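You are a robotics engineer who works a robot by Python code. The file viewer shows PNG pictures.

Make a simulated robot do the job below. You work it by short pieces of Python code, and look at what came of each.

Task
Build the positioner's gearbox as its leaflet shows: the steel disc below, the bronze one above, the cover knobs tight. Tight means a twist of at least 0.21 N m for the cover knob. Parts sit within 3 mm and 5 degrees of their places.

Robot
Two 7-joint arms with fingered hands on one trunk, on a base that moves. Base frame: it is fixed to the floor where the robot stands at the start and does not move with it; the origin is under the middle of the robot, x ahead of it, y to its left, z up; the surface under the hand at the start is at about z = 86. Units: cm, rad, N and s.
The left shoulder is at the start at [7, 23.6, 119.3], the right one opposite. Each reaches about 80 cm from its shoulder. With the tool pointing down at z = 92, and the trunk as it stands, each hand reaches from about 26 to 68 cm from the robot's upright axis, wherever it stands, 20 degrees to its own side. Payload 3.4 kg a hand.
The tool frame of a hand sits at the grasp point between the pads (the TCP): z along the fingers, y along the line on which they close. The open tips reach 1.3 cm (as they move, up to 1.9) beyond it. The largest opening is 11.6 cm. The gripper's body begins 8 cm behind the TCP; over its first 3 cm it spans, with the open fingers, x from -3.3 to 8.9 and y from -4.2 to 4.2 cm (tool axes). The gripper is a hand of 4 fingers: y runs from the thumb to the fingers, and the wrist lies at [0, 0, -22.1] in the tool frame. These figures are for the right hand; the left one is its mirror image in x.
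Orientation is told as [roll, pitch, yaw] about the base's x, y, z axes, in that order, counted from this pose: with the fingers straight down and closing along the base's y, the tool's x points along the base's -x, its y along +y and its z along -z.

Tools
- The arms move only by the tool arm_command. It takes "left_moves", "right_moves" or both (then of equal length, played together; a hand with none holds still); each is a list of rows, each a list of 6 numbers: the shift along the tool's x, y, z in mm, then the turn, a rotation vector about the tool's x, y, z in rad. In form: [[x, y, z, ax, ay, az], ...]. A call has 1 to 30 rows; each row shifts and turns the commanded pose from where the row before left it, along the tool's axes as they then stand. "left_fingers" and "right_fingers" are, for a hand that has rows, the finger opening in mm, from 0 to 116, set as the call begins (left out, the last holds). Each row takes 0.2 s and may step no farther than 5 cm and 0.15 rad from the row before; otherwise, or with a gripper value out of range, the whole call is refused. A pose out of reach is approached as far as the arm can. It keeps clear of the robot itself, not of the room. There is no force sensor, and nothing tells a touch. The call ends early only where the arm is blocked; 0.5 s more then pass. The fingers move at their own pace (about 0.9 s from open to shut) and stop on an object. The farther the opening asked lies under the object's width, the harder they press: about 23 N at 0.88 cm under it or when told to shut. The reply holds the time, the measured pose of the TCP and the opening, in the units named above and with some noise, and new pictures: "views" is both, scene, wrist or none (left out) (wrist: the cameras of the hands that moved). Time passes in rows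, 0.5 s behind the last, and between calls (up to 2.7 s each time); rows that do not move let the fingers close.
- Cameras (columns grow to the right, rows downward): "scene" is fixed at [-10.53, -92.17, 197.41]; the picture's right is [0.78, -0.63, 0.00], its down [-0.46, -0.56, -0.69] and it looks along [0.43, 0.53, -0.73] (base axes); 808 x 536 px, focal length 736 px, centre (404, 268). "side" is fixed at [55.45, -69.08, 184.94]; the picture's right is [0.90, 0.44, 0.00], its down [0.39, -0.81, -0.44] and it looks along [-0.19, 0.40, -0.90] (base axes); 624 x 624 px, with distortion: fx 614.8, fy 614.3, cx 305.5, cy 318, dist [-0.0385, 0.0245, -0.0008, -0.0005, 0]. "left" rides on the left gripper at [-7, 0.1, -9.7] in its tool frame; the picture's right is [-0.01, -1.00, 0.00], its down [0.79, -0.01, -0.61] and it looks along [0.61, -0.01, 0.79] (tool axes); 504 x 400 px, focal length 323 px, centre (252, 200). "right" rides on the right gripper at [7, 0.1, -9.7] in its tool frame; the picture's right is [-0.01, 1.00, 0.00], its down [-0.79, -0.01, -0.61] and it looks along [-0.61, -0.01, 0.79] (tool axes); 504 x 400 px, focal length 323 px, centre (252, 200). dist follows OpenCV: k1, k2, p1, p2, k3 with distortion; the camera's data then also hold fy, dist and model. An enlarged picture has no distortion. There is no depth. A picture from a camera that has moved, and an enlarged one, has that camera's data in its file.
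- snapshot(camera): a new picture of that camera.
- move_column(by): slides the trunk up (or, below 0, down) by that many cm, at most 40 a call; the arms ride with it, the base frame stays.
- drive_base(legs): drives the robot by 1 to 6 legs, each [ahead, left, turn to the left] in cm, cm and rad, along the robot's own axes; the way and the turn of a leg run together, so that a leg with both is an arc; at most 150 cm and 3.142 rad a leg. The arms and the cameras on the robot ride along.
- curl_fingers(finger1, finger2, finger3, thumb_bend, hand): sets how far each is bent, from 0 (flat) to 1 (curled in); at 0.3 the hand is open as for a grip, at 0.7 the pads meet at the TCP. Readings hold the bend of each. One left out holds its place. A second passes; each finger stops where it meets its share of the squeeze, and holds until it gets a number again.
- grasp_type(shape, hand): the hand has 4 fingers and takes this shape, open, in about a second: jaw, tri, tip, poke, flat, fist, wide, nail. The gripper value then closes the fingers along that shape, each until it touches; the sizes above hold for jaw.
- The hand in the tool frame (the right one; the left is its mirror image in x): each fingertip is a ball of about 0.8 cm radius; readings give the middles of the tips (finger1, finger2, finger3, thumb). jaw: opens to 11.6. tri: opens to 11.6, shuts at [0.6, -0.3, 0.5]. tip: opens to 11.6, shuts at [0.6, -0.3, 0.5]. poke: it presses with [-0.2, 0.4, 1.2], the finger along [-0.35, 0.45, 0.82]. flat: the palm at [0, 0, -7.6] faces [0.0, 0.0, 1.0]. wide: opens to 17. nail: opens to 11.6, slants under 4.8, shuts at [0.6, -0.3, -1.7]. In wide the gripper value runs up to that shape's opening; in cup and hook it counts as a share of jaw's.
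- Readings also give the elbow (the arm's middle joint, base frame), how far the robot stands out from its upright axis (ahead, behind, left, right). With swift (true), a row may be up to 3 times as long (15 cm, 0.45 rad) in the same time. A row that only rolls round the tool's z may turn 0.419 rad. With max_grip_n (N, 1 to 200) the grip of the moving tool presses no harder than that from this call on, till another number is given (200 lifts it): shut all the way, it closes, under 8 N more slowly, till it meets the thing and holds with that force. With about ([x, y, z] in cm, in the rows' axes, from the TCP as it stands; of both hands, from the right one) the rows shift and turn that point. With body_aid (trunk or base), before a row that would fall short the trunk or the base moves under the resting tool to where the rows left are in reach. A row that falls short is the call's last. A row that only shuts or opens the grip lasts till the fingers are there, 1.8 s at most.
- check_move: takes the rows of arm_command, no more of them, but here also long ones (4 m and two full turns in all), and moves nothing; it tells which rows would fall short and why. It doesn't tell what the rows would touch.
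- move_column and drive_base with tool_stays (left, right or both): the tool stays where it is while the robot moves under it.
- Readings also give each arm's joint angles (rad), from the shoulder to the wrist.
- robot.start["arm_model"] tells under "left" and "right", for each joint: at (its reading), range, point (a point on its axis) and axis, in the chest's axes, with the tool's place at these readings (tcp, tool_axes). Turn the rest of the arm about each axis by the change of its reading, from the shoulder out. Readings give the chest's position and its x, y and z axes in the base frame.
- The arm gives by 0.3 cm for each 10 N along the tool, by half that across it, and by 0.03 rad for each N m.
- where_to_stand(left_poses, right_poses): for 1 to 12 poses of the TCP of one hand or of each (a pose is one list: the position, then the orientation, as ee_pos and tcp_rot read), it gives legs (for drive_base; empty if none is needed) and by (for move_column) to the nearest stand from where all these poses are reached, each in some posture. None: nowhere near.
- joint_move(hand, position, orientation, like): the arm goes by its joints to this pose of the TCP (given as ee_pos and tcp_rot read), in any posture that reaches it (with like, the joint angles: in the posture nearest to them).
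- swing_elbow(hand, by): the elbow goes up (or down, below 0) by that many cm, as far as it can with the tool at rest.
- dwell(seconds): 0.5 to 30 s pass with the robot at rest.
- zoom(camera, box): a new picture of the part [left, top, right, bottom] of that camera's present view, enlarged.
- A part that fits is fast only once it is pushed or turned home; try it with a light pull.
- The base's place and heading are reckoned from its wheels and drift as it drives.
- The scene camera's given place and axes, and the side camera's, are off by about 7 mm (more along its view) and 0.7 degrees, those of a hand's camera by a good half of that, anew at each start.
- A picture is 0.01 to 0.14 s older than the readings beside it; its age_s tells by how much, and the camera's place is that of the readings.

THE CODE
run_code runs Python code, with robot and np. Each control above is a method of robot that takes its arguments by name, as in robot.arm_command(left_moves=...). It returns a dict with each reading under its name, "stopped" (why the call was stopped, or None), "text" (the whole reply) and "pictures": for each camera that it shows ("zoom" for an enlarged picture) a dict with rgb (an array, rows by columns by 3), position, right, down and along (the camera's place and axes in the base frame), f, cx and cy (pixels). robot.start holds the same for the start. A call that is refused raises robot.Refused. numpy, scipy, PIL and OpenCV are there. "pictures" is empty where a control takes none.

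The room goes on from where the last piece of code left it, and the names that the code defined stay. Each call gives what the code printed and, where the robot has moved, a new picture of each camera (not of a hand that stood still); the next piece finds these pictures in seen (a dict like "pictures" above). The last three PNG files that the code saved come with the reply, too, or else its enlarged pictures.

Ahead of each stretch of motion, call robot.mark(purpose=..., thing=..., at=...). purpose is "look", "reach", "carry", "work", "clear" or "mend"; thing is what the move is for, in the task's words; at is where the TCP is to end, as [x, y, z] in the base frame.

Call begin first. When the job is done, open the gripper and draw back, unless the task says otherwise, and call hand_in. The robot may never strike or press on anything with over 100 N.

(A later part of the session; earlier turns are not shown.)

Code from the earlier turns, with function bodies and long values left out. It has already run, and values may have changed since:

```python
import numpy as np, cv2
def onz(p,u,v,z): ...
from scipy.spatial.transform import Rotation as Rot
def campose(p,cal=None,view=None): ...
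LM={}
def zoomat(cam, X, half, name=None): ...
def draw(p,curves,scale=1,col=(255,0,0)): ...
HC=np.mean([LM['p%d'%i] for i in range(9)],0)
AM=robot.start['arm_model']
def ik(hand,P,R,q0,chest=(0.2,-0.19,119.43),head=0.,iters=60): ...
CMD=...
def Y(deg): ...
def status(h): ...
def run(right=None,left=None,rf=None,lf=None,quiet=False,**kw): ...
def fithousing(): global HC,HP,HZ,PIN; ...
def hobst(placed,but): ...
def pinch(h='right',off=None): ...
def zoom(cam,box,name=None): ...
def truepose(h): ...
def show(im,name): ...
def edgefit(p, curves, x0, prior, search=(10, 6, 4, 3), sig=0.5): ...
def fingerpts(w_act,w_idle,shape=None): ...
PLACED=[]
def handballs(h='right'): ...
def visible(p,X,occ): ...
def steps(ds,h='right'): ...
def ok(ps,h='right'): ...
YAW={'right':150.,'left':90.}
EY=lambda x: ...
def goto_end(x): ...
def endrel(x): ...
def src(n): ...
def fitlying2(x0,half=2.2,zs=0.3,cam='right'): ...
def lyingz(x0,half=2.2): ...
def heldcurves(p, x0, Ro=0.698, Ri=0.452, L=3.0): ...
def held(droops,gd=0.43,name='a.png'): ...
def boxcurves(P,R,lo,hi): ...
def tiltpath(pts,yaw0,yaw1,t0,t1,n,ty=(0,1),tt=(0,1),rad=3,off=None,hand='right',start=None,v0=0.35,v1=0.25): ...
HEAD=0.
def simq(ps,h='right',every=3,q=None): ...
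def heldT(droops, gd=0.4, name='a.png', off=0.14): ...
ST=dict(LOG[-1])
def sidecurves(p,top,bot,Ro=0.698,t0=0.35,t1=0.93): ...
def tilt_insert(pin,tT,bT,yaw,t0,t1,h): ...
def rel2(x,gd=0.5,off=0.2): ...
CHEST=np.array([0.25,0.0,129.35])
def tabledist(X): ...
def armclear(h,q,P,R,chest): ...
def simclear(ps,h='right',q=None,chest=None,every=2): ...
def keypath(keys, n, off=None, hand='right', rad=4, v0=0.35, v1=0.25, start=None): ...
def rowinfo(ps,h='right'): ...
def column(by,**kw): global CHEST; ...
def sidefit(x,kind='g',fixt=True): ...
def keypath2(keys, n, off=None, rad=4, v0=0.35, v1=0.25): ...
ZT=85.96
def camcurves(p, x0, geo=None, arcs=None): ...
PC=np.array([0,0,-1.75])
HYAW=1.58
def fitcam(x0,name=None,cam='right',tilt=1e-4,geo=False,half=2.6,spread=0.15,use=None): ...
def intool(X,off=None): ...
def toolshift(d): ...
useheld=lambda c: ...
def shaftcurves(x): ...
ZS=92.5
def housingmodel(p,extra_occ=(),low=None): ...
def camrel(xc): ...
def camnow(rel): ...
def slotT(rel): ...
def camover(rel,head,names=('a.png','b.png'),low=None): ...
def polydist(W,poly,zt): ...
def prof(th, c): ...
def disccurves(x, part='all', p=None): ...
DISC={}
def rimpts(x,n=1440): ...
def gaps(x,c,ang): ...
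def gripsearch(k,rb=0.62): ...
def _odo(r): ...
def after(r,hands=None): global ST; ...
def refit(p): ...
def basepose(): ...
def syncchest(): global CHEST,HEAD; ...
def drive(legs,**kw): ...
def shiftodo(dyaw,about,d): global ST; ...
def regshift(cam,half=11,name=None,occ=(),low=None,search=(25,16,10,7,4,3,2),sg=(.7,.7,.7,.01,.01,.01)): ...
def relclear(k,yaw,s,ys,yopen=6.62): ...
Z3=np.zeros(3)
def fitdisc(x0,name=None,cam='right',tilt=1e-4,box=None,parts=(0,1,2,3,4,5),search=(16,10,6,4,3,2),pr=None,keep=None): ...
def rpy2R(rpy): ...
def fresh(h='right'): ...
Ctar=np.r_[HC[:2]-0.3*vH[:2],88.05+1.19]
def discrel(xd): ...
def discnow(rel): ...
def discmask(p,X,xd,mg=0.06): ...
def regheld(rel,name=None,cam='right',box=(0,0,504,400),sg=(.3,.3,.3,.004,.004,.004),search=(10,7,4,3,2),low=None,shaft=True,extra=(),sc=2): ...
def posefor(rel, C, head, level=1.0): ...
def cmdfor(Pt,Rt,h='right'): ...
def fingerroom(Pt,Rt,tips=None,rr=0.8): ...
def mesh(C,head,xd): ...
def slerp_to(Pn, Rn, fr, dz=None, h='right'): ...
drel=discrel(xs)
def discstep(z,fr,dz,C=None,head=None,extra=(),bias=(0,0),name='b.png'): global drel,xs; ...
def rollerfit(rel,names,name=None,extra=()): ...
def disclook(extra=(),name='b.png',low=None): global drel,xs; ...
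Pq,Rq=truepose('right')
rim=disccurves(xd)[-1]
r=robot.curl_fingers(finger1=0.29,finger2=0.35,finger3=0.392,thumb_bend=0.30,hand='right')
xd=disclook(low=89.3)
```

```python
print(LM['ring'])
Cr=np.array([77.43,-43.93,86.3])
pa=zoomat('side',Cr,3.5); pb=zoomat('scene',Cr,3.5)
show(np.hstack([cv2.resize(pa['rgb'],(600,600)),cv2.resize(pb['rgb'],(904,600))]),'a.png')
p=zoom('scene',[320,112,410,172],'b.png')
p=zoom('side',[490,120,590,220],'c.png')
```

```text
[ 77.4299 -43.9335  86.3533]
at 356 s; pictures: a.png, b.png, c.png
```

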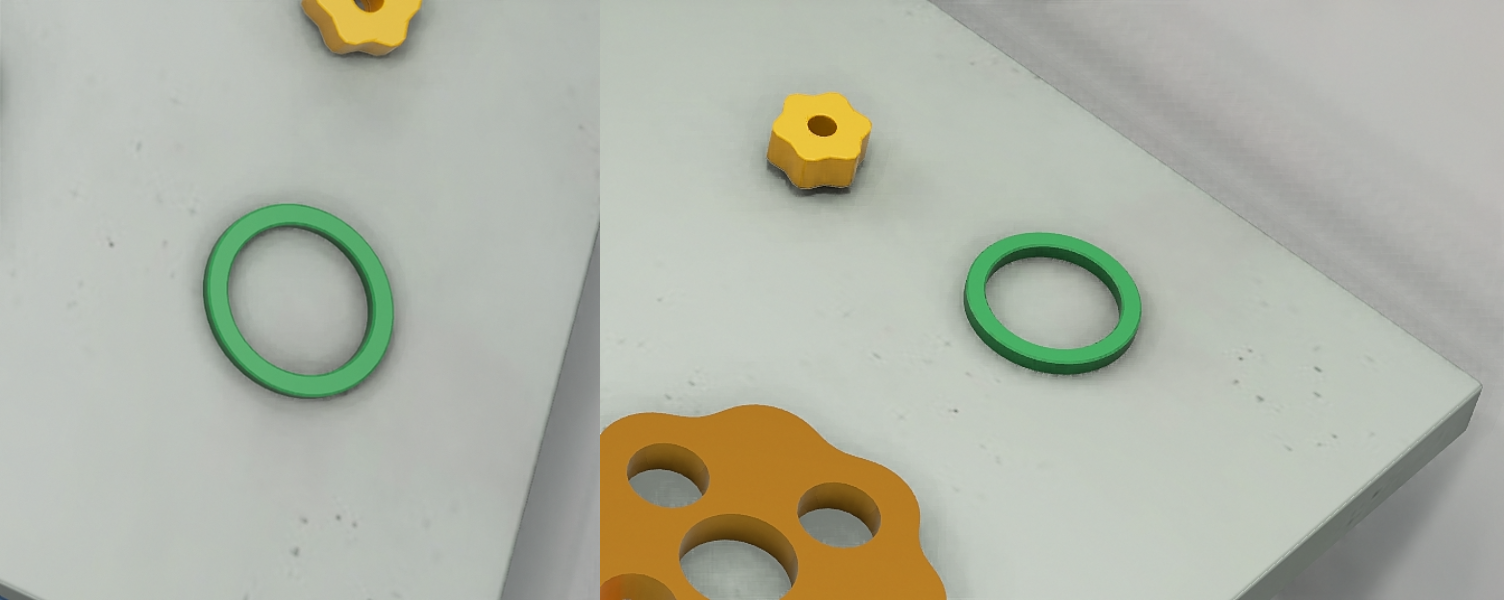

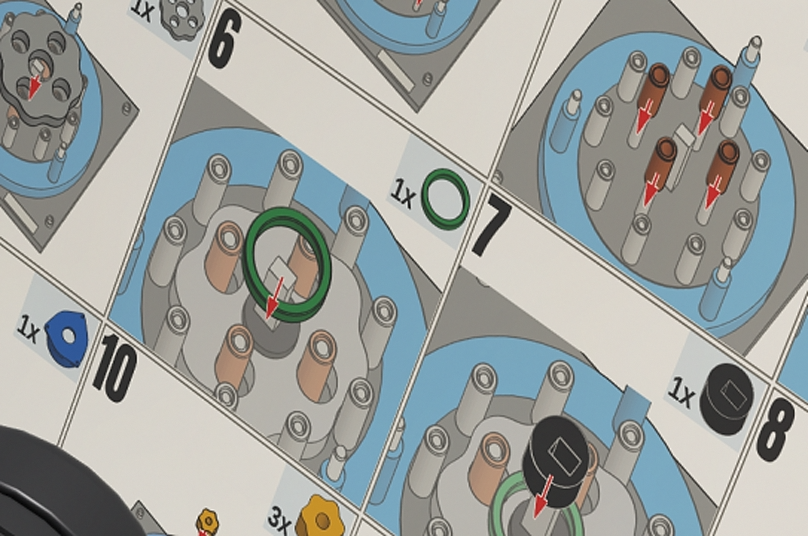

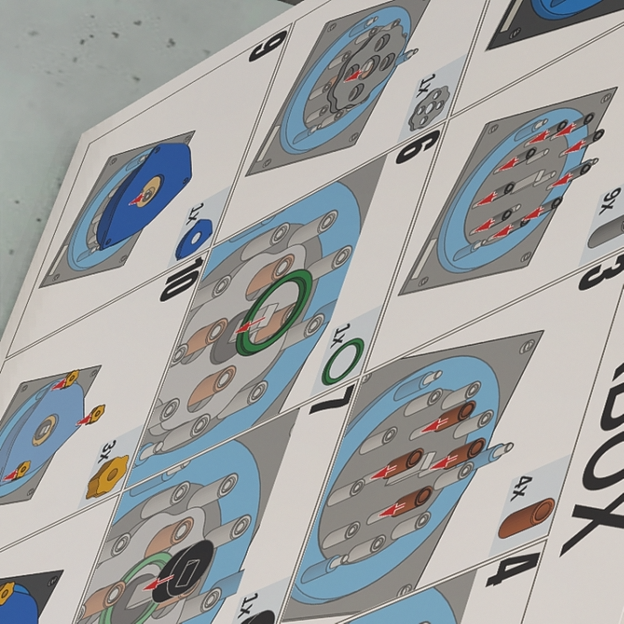

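```python
def ringcurves(p,x):
    # x: top centre(3), Ro, Ri, H, tilt x, tilt y ; silhouette edges
    o,_=campose(p); C=x[:3]; a0=np.arctan2(*(o-C)[[1,0]]); t=np.linspace(-1.35,1.35,24); M=Rot.from_rotvec([x[6],x[7],0]).as_matrix()
    e=lambda th_:np.stack([np.cos(th_),np.sin(th_),0*th_],-1)@M.T; dn=M[:,2]*x[5]
    return [C+x[3]*e(a0+np.pi+t)-M[:,2]*0.04,C-dn*0.92+x[3]*e(a0+t),C+x[4]*e(a0+t)-M[:,2]*0.04,C-dn*0.92+x[4]*e(a0+np.pi+t)]
res={}
for cam,p in(('side',pa),('scene',pb)):
    f=lambda x:ringcurves(p,np.r_[x[:2],ZT+x[4],x[2:5],0,0])
    x,e,inl=edgefit(p,f,[77.43,-43.93,2.5,1.95,0.45],np.array([.5,.5,.3,.3,.3]),search=(14,9,6,4,3)); print(cam,x.round(3),e,inl); res[cam]=(x,draw(p,f(x)))
show(np.hstack([cv2.resize(res['side'][1],(600,600)),cv2.resize(res['scene'][1],(904,600))]),'a.png')
```

```text
side [ 77.384 -43.987   2.473   1.988   0.803] 0.2919580824599969 0.8333333333333334
scene [ 77.397 -43.974   2.513   1.95    0.552] 0.07112311797765444 1.0
at 356 s; pictures: a.png
```

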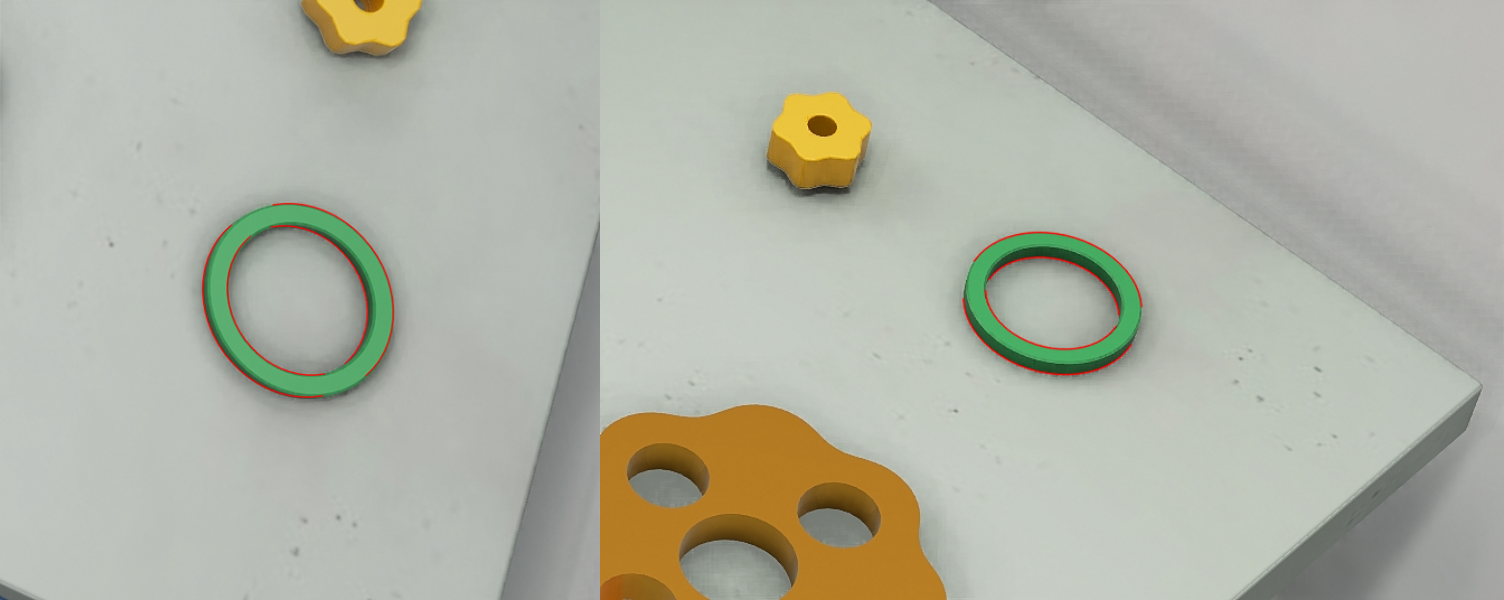

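```python
p=zoom('scene',[480,380,715,536],'a.png'); p2=zoom('side',[400,500,524,624],'b.png')
print(AM['right'] if isinstance(AM,dict) else AM)
```

```text
{'at': [0.75485, 2.18184, -0.24627, 2.14431, -0.86813, 1.78093, 1.91061], 'range': [[-1.15192, 2.96706], [-0.40143, 2.56563], [-2.56563, 2.56563], [0.03491, 2.51327], [-2.86234, 2.86234], [-2.00713, 2.00713], [-3.00197, 3.00197]], 'point': [[6.77, -16.72, 0.05], [6.77, -23.41, 0.06], [3.54, -30.12, 3.5], [-1.59, -46.19, 13.0], [7.71, -45.2, 16.86], [26.73, -38.44, 21.21], [26.74, -38.45, 15.71]], 'axis': [[0.0, -1.0, 0.0017], [-0.727, -0.0012, -0.6867], [-0.394, -0.8183, 0.4185], [-0.3682, 0.5577, 0.7439], [0.9212, 0.3273, 0.2106], [-0.3341, 0.9425, -0.0033], [0.003, -0.0024, -1.0]], 'slides': [False, False, False, False, False, False, False], 'tcp': [26.79, -38.49, -0.93], 'tool_axes': [[-1.0, -0.0009, -0.003], [-0.0009, 1.0, -0.0024], [0.003, -0.0024, -1.0]]}
at 356 s; pictures: a.png, b.png
```

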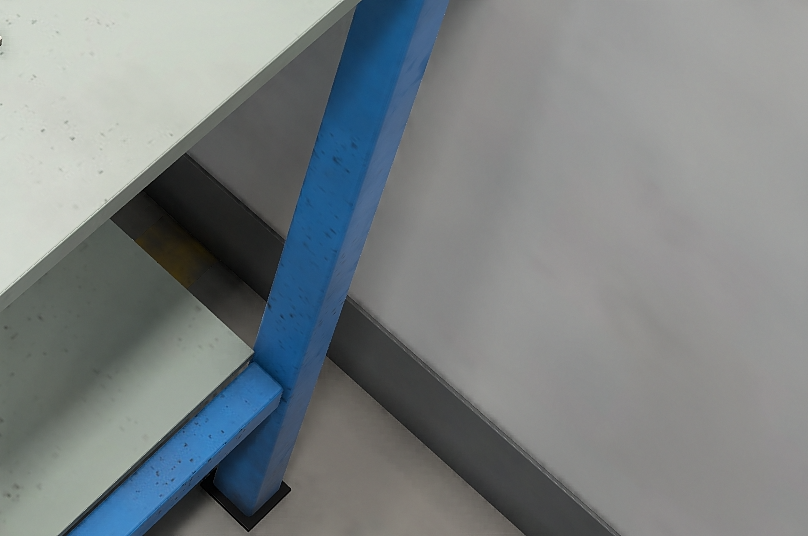

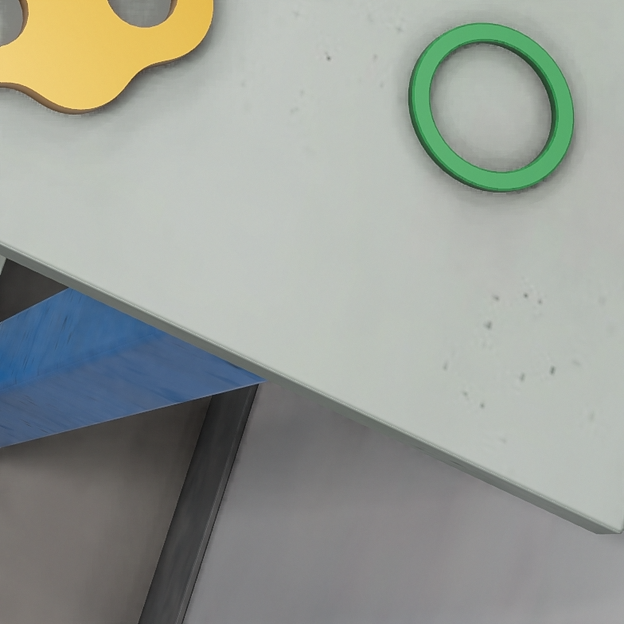

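```python
print(onz(p,330,357,0),onz(p,520,531,0),onz(p2,212,396,0),onz(p2,139,622,0),'table corner',onz(p2,620,528,ZT))
Cr=np.array([77.39,-43.98,ZT+0.55])
q=np.array(ST['right_joint angles'])
for yw in(20,50,70,90,110):
    for z in(ZT+1.05-1.75,ZT+4):
        qq,e=ik('right',np.r_[Cr[:2],z],Y(yw),np.array([1.4,1.2,-1.4,1.0,-1.6,1.5,0.2+np.radians(129-yw)]),chest=CHEST,head=HEAD); print(yw,round(z,1),qq.round(2),round(e,2))
ob=np.array(hobst(PLACED,'x')); print(PLACED)
def room4(Pc,R,w,ob=ob):
    pts,rad=fingerpts(w,w,'nail'); W=Pc+(pts-PC)@R.T
    dr=np.maximum(0,np.linalg.norm(W[:,None,:2]-ob[None,:,:2],axis=2)-ob[None,:,3]); dz=np.maximum(0,W[:,None,2]-ob[None,:,2])
    d=np.hypot(dr,dz)-rad[:,None]; return round(float(d.min()),2),int(d.min(0).argmin())
for yw in (80,84,88,91.6,95,99,103,172,177,181.6,186,191):
    print(yw,[room4(np.r_[HC[:2],z],Y(yw),w) for z,w in((90.3,3.6),(90.3,4.2),(90.6,3.6),(90.6,4.2),(91,3.6),(91,4.2))])
```

```text
[ 87.5544 -47.9683   0.    ] [ 87.8985 -67.398    0.    ] [ 87.2185 -43.9232   0.    ] [ 87.5797 -56.4046   0.    ] table corner [ 84.6698 -53.6996  85.96  ]
20 85.3 [ 1.36  1.21 -1.42  0.83 -1.59  1.49  1.54] 0.0
20 90.0 [ 1.46  1.23 -1.4   0.85 -1.64  1.6   1.54] 0.0
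50 85.3 [ 1.36  1.21 -1.42  0.83 -1.59  1.49  1.01] 0.0
50 90.0 [ 1.46  1.23 -1.4   0.85 -1.64  1.6   1.02] 0.0
70 85.3 [ 1.36  1.21 -1.42  0.83 -1.59  1.49  0.66] 0.0
70 90.0 [ 1.46  1.23 -1.4   0.85 -1.64  1.6   0.67] 0.0
90 85.3 [ 1.36  1.21 -1.42  0.83 -1.59  1.49  0.31] 0.0
90 90.0 [ 1.46  1.23 -1.4   0.85 -1.64  1.6   0.32] 0.0
110 85.3 [ 1.36  1.21 -1.42  0.83 -1.59  1.49 -0.03] 0.0
110 90.0 [ 1.46  1.23 -1.4   0.85 -1.64  1.6  -0.03] 0.0
['p5', 'p4', 'p3', 'p1', 'p2', 'p0', 'p8', 'p6', 'p7', 'q3', 'q2', 'q0', 'q1']
80 [(-0.43, 10), (-0.41, 10), (-0.43, 10), (-0.41, 10), (-0.35, 12), (-0.38, 10)]
84 [(-0.33, 5), (-0.36, 5), (-0.2, 10), (-0.18, 5), (-0.12, 10), (-0.16, 10)]
88 [(-0.27, 5), (-0.33, 6), (0.0, 5), (-0.14, 5), (0.11, 10), (0.07, 10)]
91.6 [(-0.13, 2), (-0.18, 1), (0.1, 2), (-0.02, 2), (0.31, 10), (0.26, 2)]
95 [(-0.26, 2), (-0.33, 1), (0.01, 2), (-0.13, 2), (0.12, 10), (0.08, 10)]
99 [(-0.33, 2), (-0.36, 2), (-0.19, 12), (-0.18, 2), (-0.11, 10), (-0.15, 10)]
103 [(-0.42, 10), (-0.4, 10), (-0.42, 10), (-0.4, 10), (-0.34, 10), (-0.37, 10)]
172 [(-0.32, 11), (-0.29, 11), (-0.32, 11), (-0.29, 11), (-0.24, 11), (-0.27, 11)]
177 [(-0.31, 4), (-0.36, 3), (-0.03, 11), (-0.17, 4), (0.05, 11), (0.02, 11)]
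181.6 [(-0.33, 3), (-0.36, 3), (-0.04, 3), (-0.17, 3), (0.31, 13), (0.16, 3)]
186 [(-0.31, 3), (-0.36, 4), (-0.03, 3), (-0.17, 3), (0.06, 11), (0.03, 11)]
191 [(-0.31, 11), (-0.28, 11), (-0.31, 11), (-0.28, 11), (-0.23, 11), (-0.26, 11)]
at 356 s; pictures: none, as the robot has not moved
```

```python
Pa,Ra=CMD['right']
ps=[(Pa+np.array(d),Ra) for d in([-0.03,0.16,0.15],[-0.05,0.27,0.6],[-0.05,0.3,1.5],[-0.05,0.3,2.9],[-0.05,0.3,4.5])]
ps+=keypath([(ps[-1][0],108.7,-3.7),(Pa+[0,0,7.0],107,-2.5),([43,-14,98],100,0),([46,-19,98],96,0)],8,off=Z3,rad=2,v0=0.9,v1=0.3); rowinfo(ps); ok(ps)
run(right=ps); YAW['right']=96
robot.mark(purpose='reach',thing='green ring',at=[77.39,-43.98,float(ZT+1.05-1.75)])
r=robot.grasp_type(shape='nail',hand='right'); after(r); fresh()
dH,rv=regshift('right',name='a.png',low=89.3)
```

```text
max step 21.0 max turn 0.039 n 13
right t 359.7 pos [ 45.964 -18.769  98.15 ] rpy [0.001, 0.004, 1.6735] err [-0.04  0.23  0.15] [-0.004  0.001 -0.002] w 11.84 stop None
   tips [[1.98, 6.79, 0.43], [-1.88, 5.81, 0.45], [-1.94, -5.29, 0.45], [1.82, -6.61, 0.5]] q [1.566, 1.11, -1.283, 2.164, -1.414, 1.808, 1.672] chest [2.51, -26.11, 112.02]
housing reg right [ 0.037 -0.08   0.133 -0.    -0.001  0.   ] n 585 med 0.43 inl 0.72
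right shift at housing [-0.016  0.022 -0.152] rot [ 0.0003 -0.0006 -0.0007] tcp shift [-0.028  0.016 -0.152]
at 361 s; pictures: scene, right, side, a.png
```

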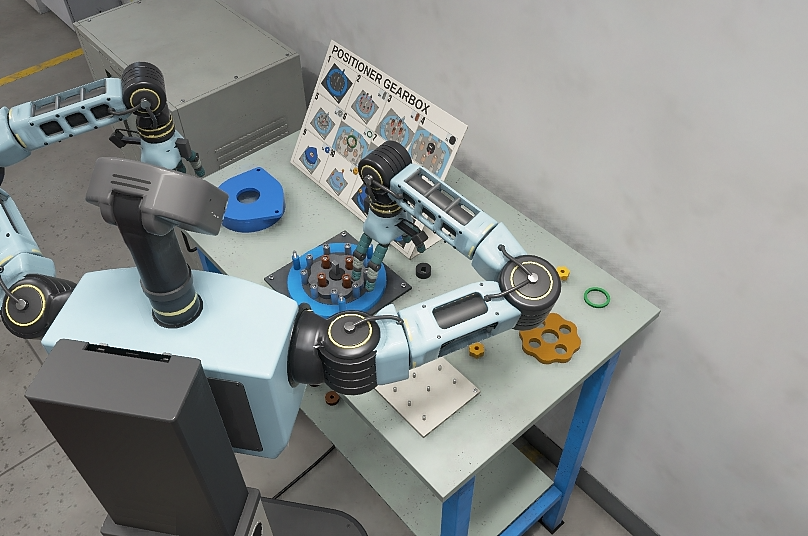

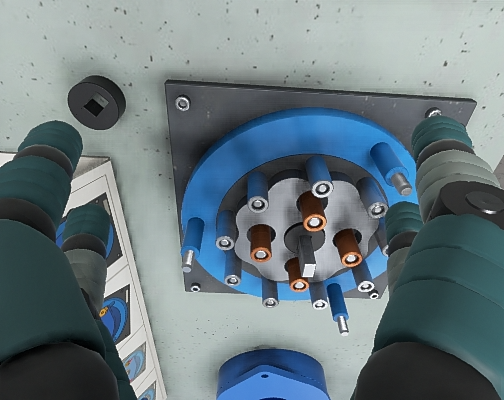

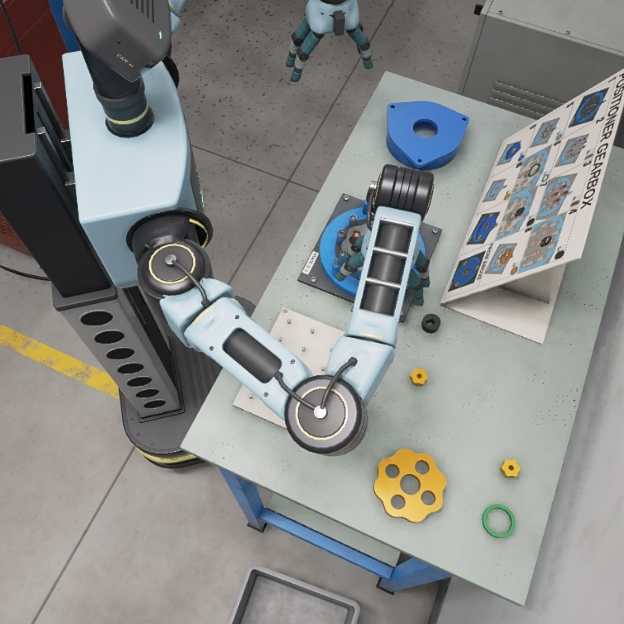

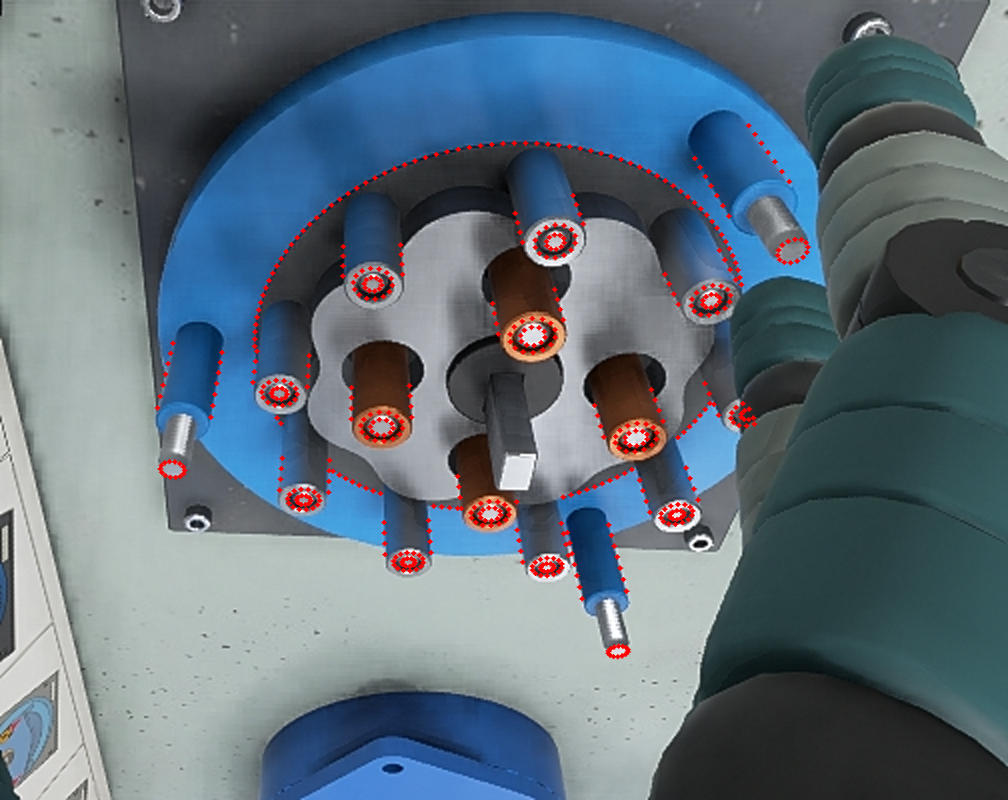

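```python
def pinmask(p,X,mg=0.08):
    o,_=campose(p); ok_=visible(p,X,handballs('right')+handballs('left'))
    cyl=[(c,(0.7 if n[0] in'ps' else 0.8)+mg,HZ+.05) for n,c in PIN.items()]+[(c,0.45,c[2]) for n,c in PIN.items() if n[0]=='s']+[(HC,0.9,ZS)]
    for c,r,zt in cyl:
        D=o-X; t=np.clip(((c[:2]-X[:,:2])*D[:,:2]).sum(1)/(D[:,:2]**2).sum(1),0,np.clip((zt-X[:,2])/D[:,2],0,1))
        ok_&=~(np.linalg.norm(X[:,:2]+D[:,:2]*t[:,None]-c[:2],axis=1)<r)
    return ok_
def segsof(m,k=3):
    idx=np.where(m)[0]; return [s for s in np.split(idx,np.where(np.diff(idx)>1)[0]+1) if len(s)>=k]
def seated(x0,cam='right',name='a.png',parts=(1,2,3,4,5),half=6.5):
    p=zoomat(cam,x0[:3],half); cs0=disccurves(x0); sg_=[(i,s) for i in parts for s in segsof(pinmask(p,cs0[i]))]
    def cv(x):
        cs=disccurves(np.r_[x,x0[6:]]); return [cs[i][s] for i,s in sg_]
    x,e,inl=edgefit(p,cv,x0[:6],np.array([.3,.3,.5,.1,.05,.05]),search=(10,6,4,3,2)); print('seated',x[:3].round(3),np.degrees(x[3]).round(2),x[4:].round(4),round(e,2),round(inl,2))
    show(draw(p,cv(x),2),name); return np.r_[x,x0[6:]]
XD1=seated(np.r_[Ctar,np.radians(HYAW),0,0,DISC['ds'][6:]])
```

```text
seated [40.638 -8.573 89.252] 1.37 [0.0001 0.0007] 0.09 0.99
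at 361 s; pictures: a.png
```

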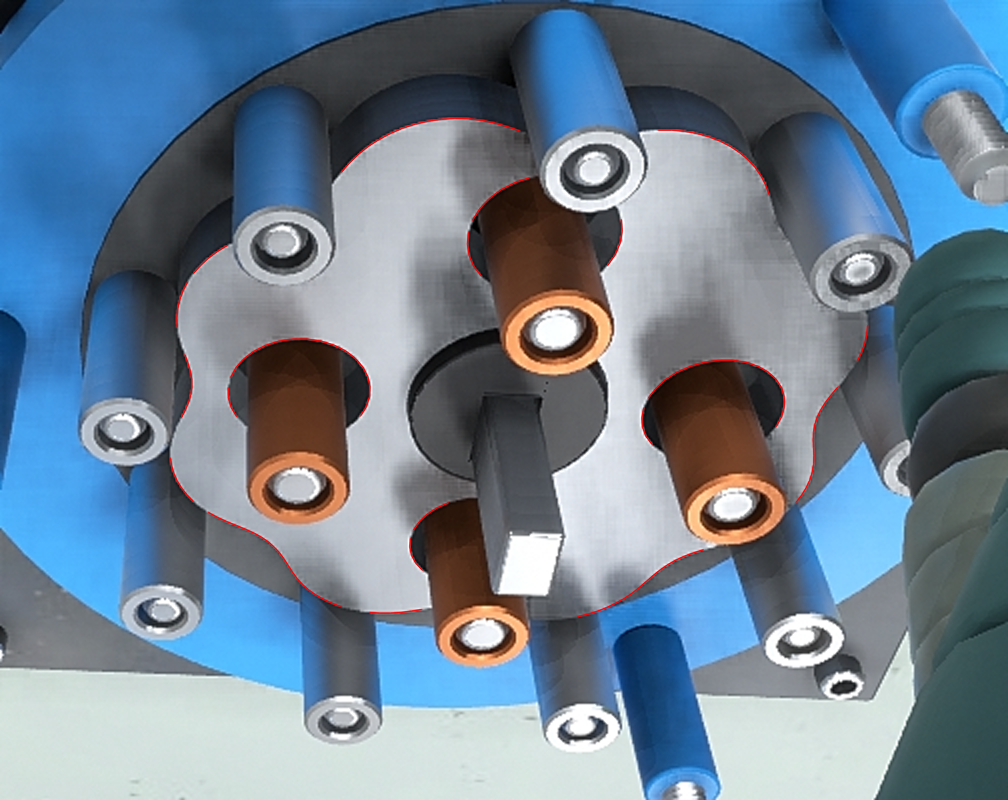

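```python
Ph=np.r_[Cr[:2]-[0.1,0.12],ZT+1.05+2.4]
ps=keypath([(pinch('right',PC),96,0),([60,-31,98.5],94,0),(np.r_[Ph[:2]+[-2,1.5],93.5],91.6,0),(Ph,91.6,0)],17,off=PC,rad=4); rowinfo(ps); ok(ps)
run(right=ps,rf=46); YAW['right']=91.6; fresh()
def fitring(x0,name='a.png',cam='right',tilt=1e-4,geo=1e-4,half=3.6,mask=True,extra=None):
    x0=np.array(x0,float); p=zoomat(cam,x0[:3],half); cs0=ringcurves(p,x0)
    ms=[visible(p,c,handballs('right')) if mask else np.ones(len(c),bool) for c in cs0]
    if extra: ms=[m&extra(p,c) for m,c in zip(ms,cs0)]
    sg_=[(i,s) for i in range(4) for s in segsof(ms[i])]
    def cv(x):
        cs=ringcurves(p,x); return [cs[i][s] for i,s in sg_]
    x,e,inl=edgefit(p,cv,x0,np.array([.5,.5,.5,geo,geo,max(geo,1e-4),tilt,tilt]),search=(20,14,9,6,4,3))
    P,R=truepose('right'); print('ring',x.round(3),'in tool',(R.T@(x[:3]-P)-PC).round(3),round(e,2),round(inl,2)); show(draw(p,cv(x),2),name); return x
xr=fitring(np.r_[Cr,2.5,1.95,0.55,0,0],geo=0.03)
```

```text
max step 30.0 max turn 0.006 n 17
right t 365.0 pos [ 77.426 -43.959  87.63 ] rpy [-0.003, -0.001, 1.5995] err [ 0.14  0.14 -0.03] [ 0.001 -0.003  0.001] w 4.62 stop None
   tips [[1.89, 2.73, -1.44], [-1.94, 2.79, -1.42], [-1.91, -2.79, -1.44], [1.95, -2.8, -1.41]] q [1.429, 1.239, -1.421, 0.883, -1.618, 1.55, 0.311] chest [2.57, -26.24, 111.92]
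ring [ 77.529 -43.951  86.42    2.517   1.902  -0.202   0.      0.   ] in tool [-0.004 -0.099  2.961] 0.49 0.69
at 365 s; pictures: scene, right, side, a.png
```

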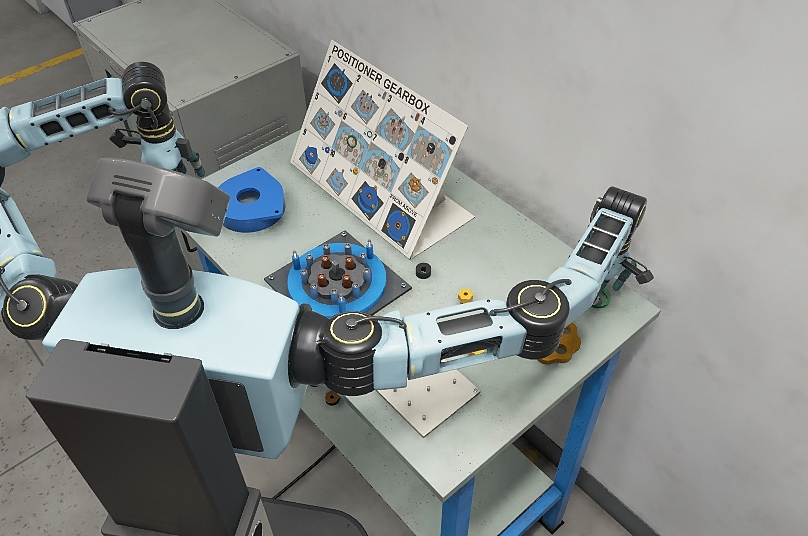

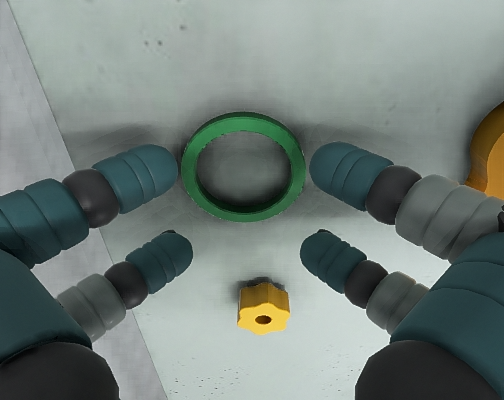

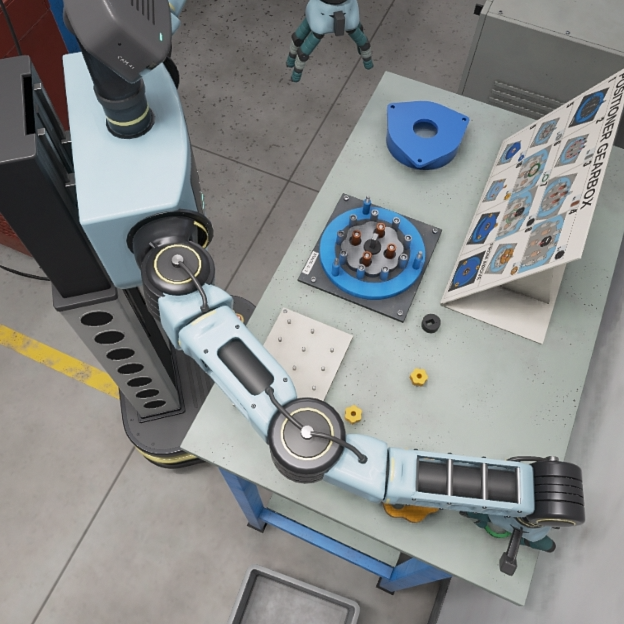

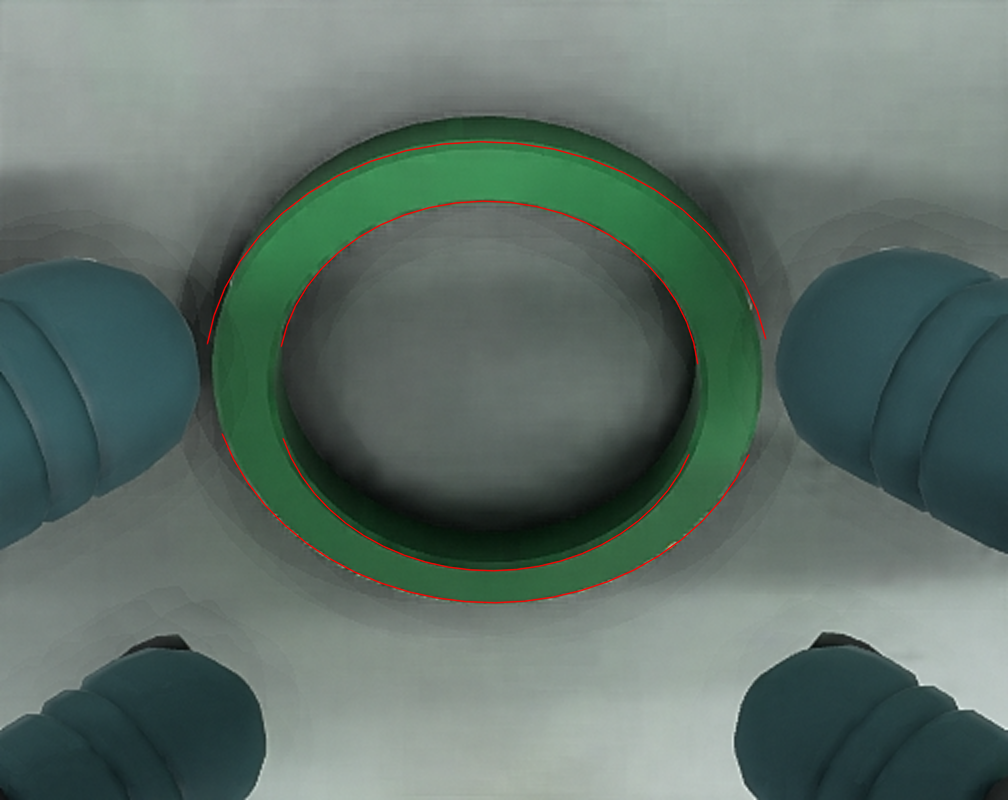

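```python
xr=fitring(np.r_[77.53,-43.95,86.42,2.5,1.95,0.55,0,0],geo=1e-4)
xr=fitring(xr,geo=0.01)
```

```text
ring [ 77.536 -43.85   86.324   2.5     1.95    0.55   -0.     -0.   ] in tool [-0.104 -0.109  3.057] 0.38 0.8
ring [ 77.539 -43.859  86.327   2.506   1.941   0.012  -0.      0.   ] in tool [-0.096 -0.111  3.054] 0.15 0.92
at 365 s; pictures: a.png
```

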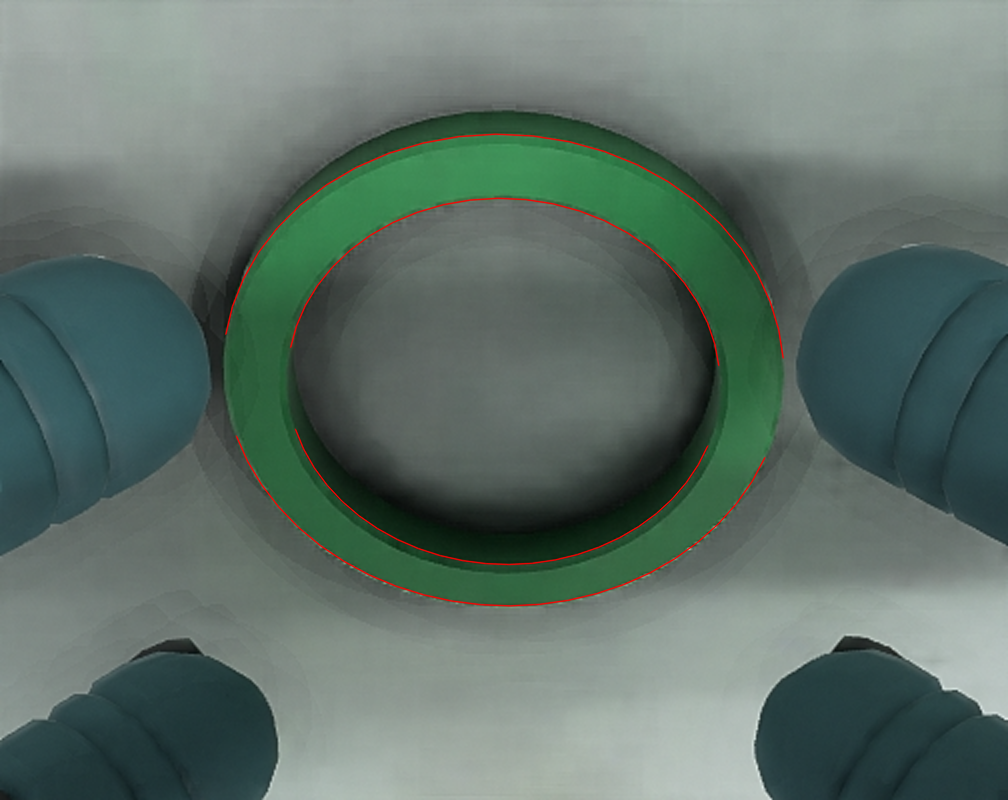

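```python
Pa,Ra=CMD['right']; Pn=Pa+Ra@np.array([-0.096,-0.111,2.36])
run(right=slerp_to(Pn,Ra,[.4,.8,1,1,1],[.2,.5,.78,.93,1])); fresh()
xr[5]=0.02
xr=fitring(np.r_[xr[:2]-[0.08,0.05],86.4,2.5,1.95,0.02,0,0])
```

```text
right t 366.3 pos [ 77.297 -43.659  85.56 ] rpy [-0.003, -0.001, 1.5995] err [-0.1   0.34  0.26] [ 0.001 -0.003  0.001] w 4.59 stop None
   tips [[1.89, 2.73, -1.44], [-1.94, 2.79, -1.42], [-1.91, -2.79, -1.44], [1.95, -2.8, -1.41]] q [1.377, 1.23, -1.426, 0.876, -1.597, 1.496, 0.314] chest [2.54, -26.24, 111.92]
ring [ 77.477 -43.806  86.494   2.5     1.95    0.02    0.     -0.   ] in tool [ 0.152 -0.179  0.816] 0.54 0.77
at 366 s; pictures: scene, right, side, a.png
```

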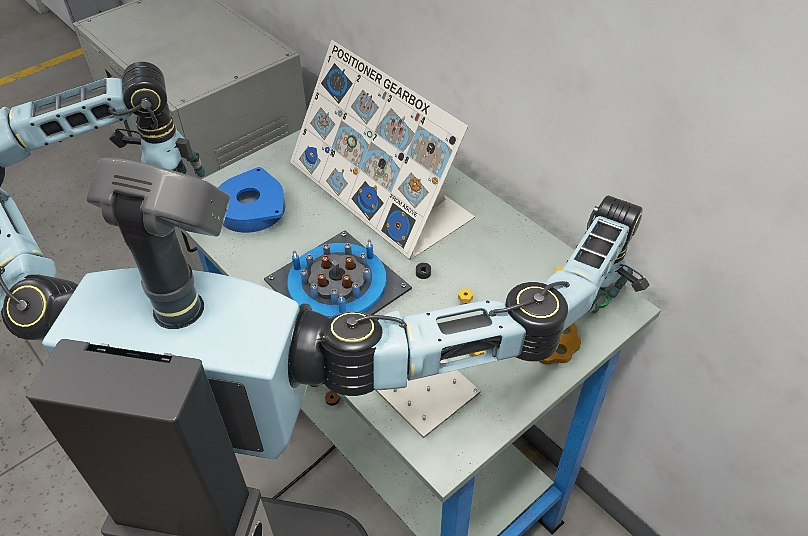

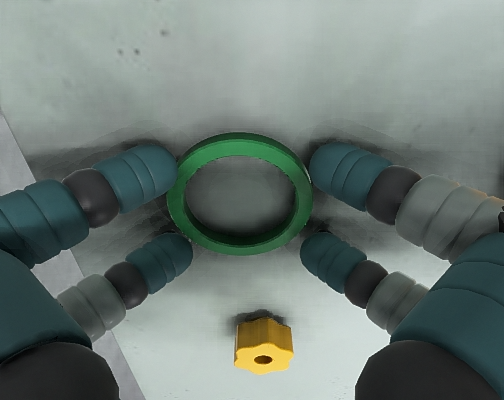

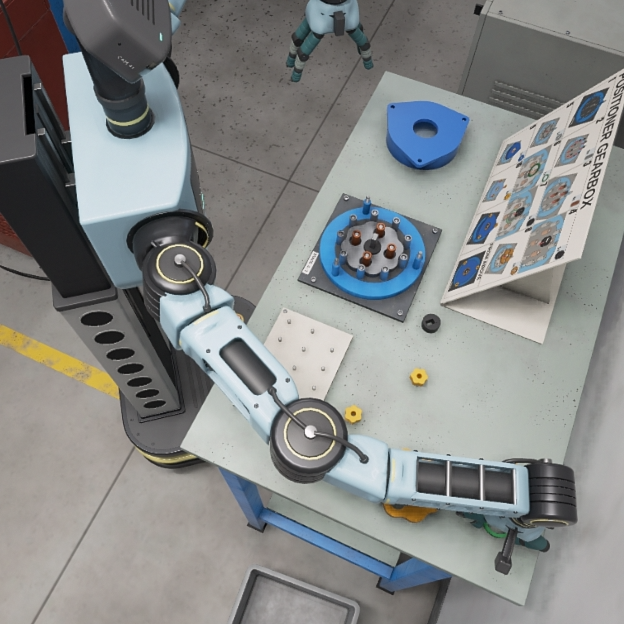

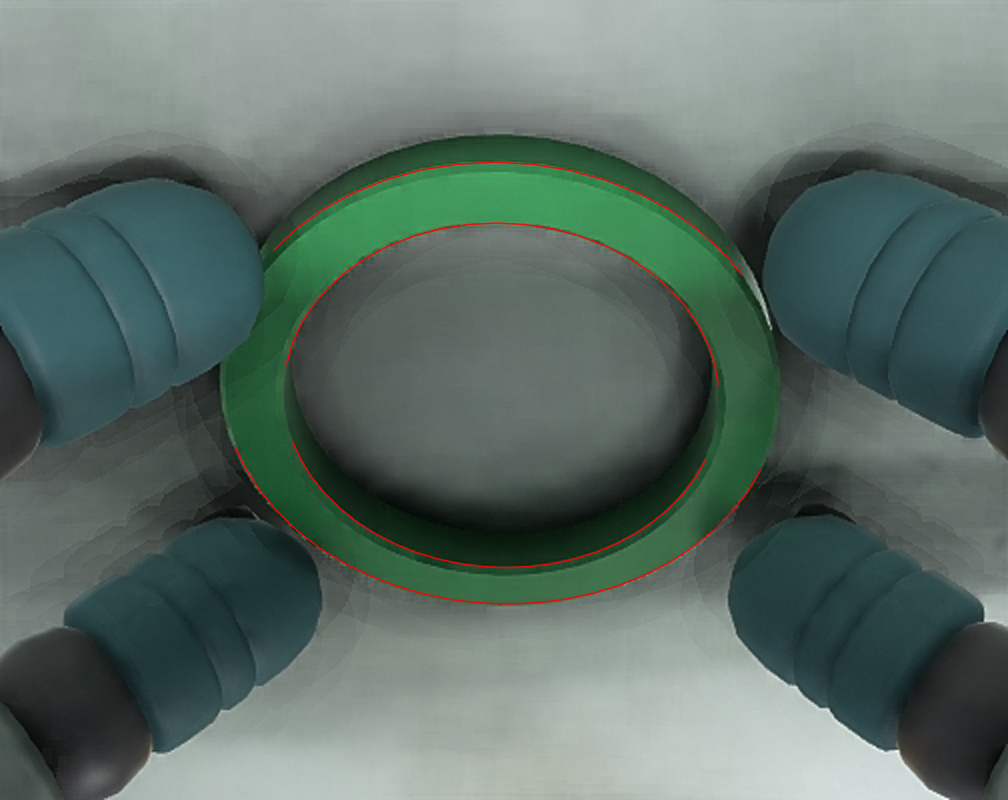

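```python
Pa,Ra=CMD['right']; Pn=Pa+Ra@np.array([0.10,-0.12,0.2])
run(right=slerp_to(Pn,Ra,[.7,1,1,1,1]),rf=0,max_grip_n=200); fresh()
xr=fitring(np.r_[xr[:3],2.5,1.95,0.02,0,0],tilt=0.03)
```

```text
right t 367.4 pos [ 77.506 -43.9    85.25 ] rpy [-0.005, -0.001, 1.5995] err [-0.02  0.2   0.15] [ 0.001 -0.005  0.001] w 3.0 stop None
   tips [[1.91, 2.4, -1.68], [-1.93, 2.23, -1.91], [-1.97, -2.31, -1.77], [1.9, -2.16, -1.82]] q [1.374, 1.22, -1.428, 0.855, -1.595, 1.491, 0.302] chest [2.53, -26.23, 111.92]
ring [ 77.521 -43.894  86.373   2.5     1.95    0.02    0.018  -0.   ] in tool [-0.006 -0.021  0.627] 0.37 0.76
at 367 s; pictures: scene, right, side, a.png
```

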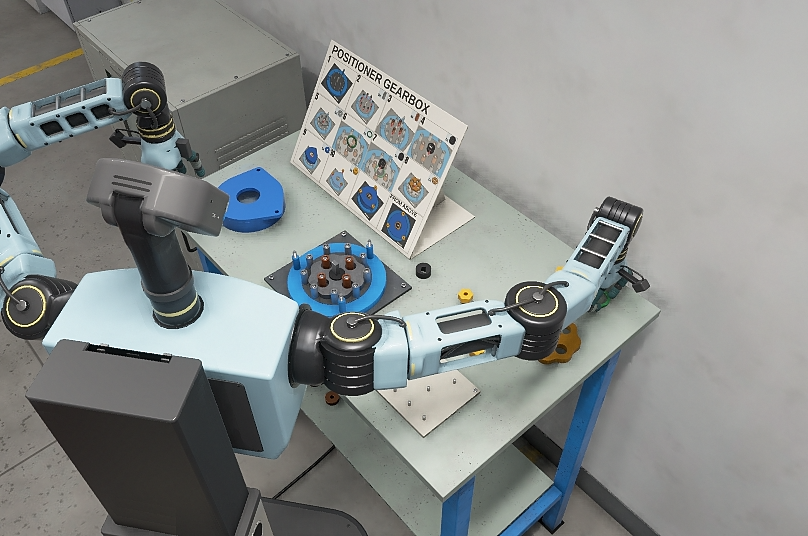

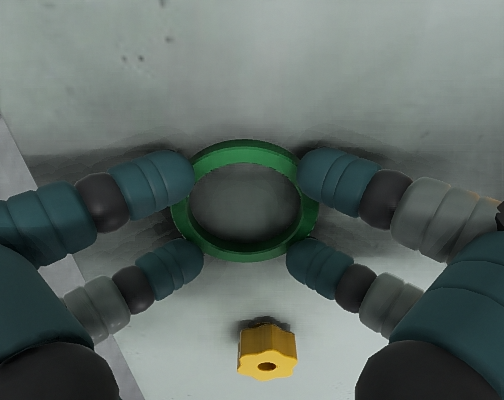

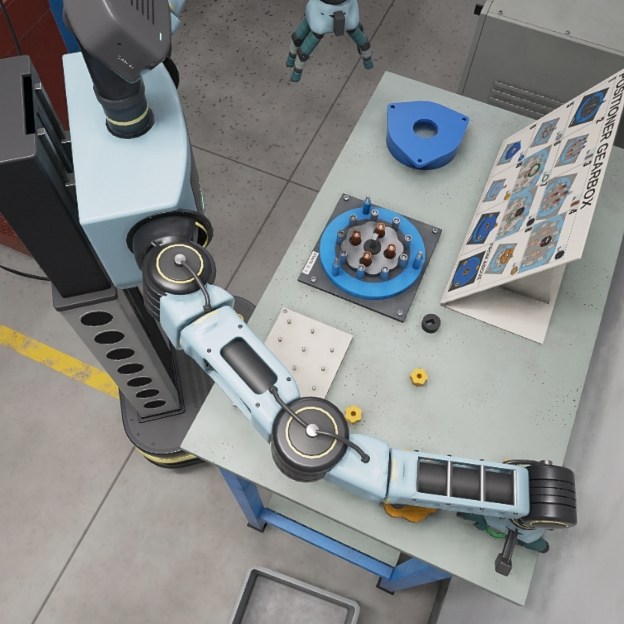

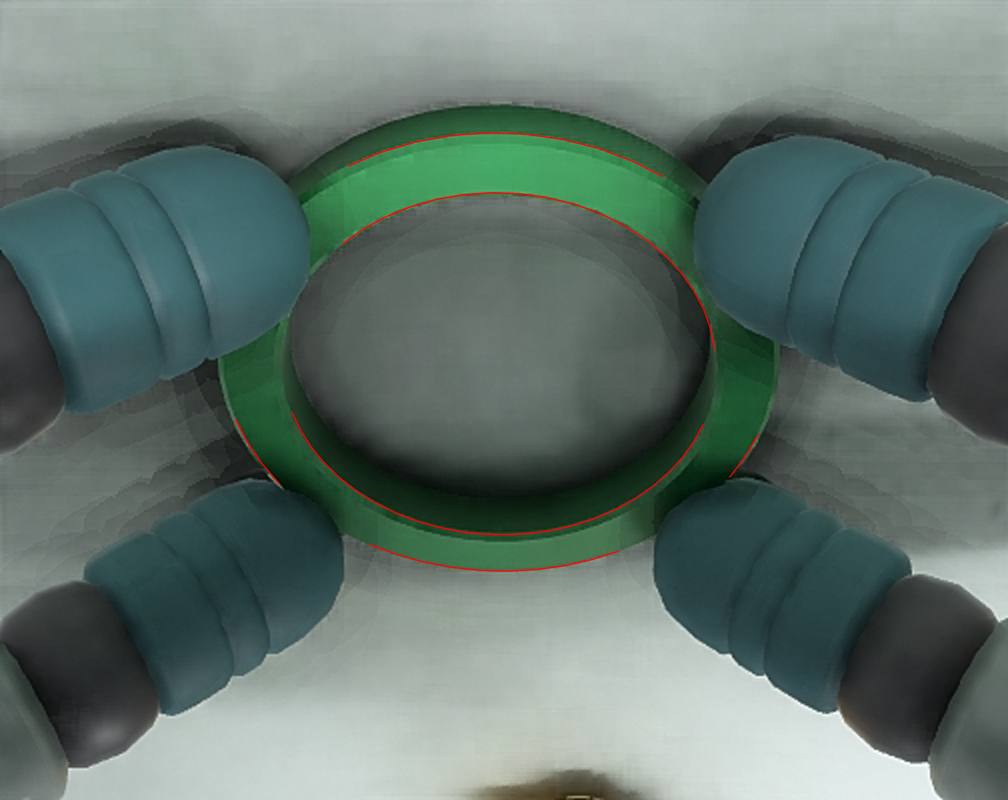

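```python
robot.mark(purpose='carry',thing='green ring',at=[float(HC[0]),float(HC[1]),88.8])
def ringrel(x):
    P,R=truepose('right'); M=Rot.from_rotvec([x[6],x[7],0]).as_matrix(); return R.T@(x[:3]-P),R.T@M[:,0],R.T@M[:,2]
def ringnow(rel):
    P,R=truepose('right'); n=R@rel[2]; return np.r_[P+R@rel[0],2.5,1.95,0.02,-n[1],n[0]]
rrel=ringrel(xr)
run(right=steps([[0,0,z] for z in(0.3,0.9,1.7,2.4)])); fresh()
xr=fitring(ringnow(rrel),tilt=0.05); rrel=ringrel(xr); print(rrel)
```

```text
right t 368.8 pos [ 77.606 -43.92   87.52 ] rpy [-0.003, -0.001, 1.5995] err [0.08 0.18 0.02] [ 0.001 -0.003  0.001] w 2.81 stop None
   tips [[1.87, 2.2, -1.83], [-1.93, 2.23, -1.91], [-1.9, -2.25, -1.81], [1.9, -2.16, -1.82]] q [1.421, 1.229, -1.414, 0.866, -1.62, 1.546, 0.304] chest [2.56, -26.24, 111.92]
ring [ 77.593 -44.107  88.765   2.5     1.95    0.02   -0.002   0.004] in tool [0.185 0.014 0.505] 0.26 0.7
(array([ 0.185 ,  0.0141, -1.2451]), array([ 0.0284, -0.9996,  0.0076]), array([-0.0032, -0.0077, -1.    ]))
at 369 s; pictures: scene, right, side, a.png
```

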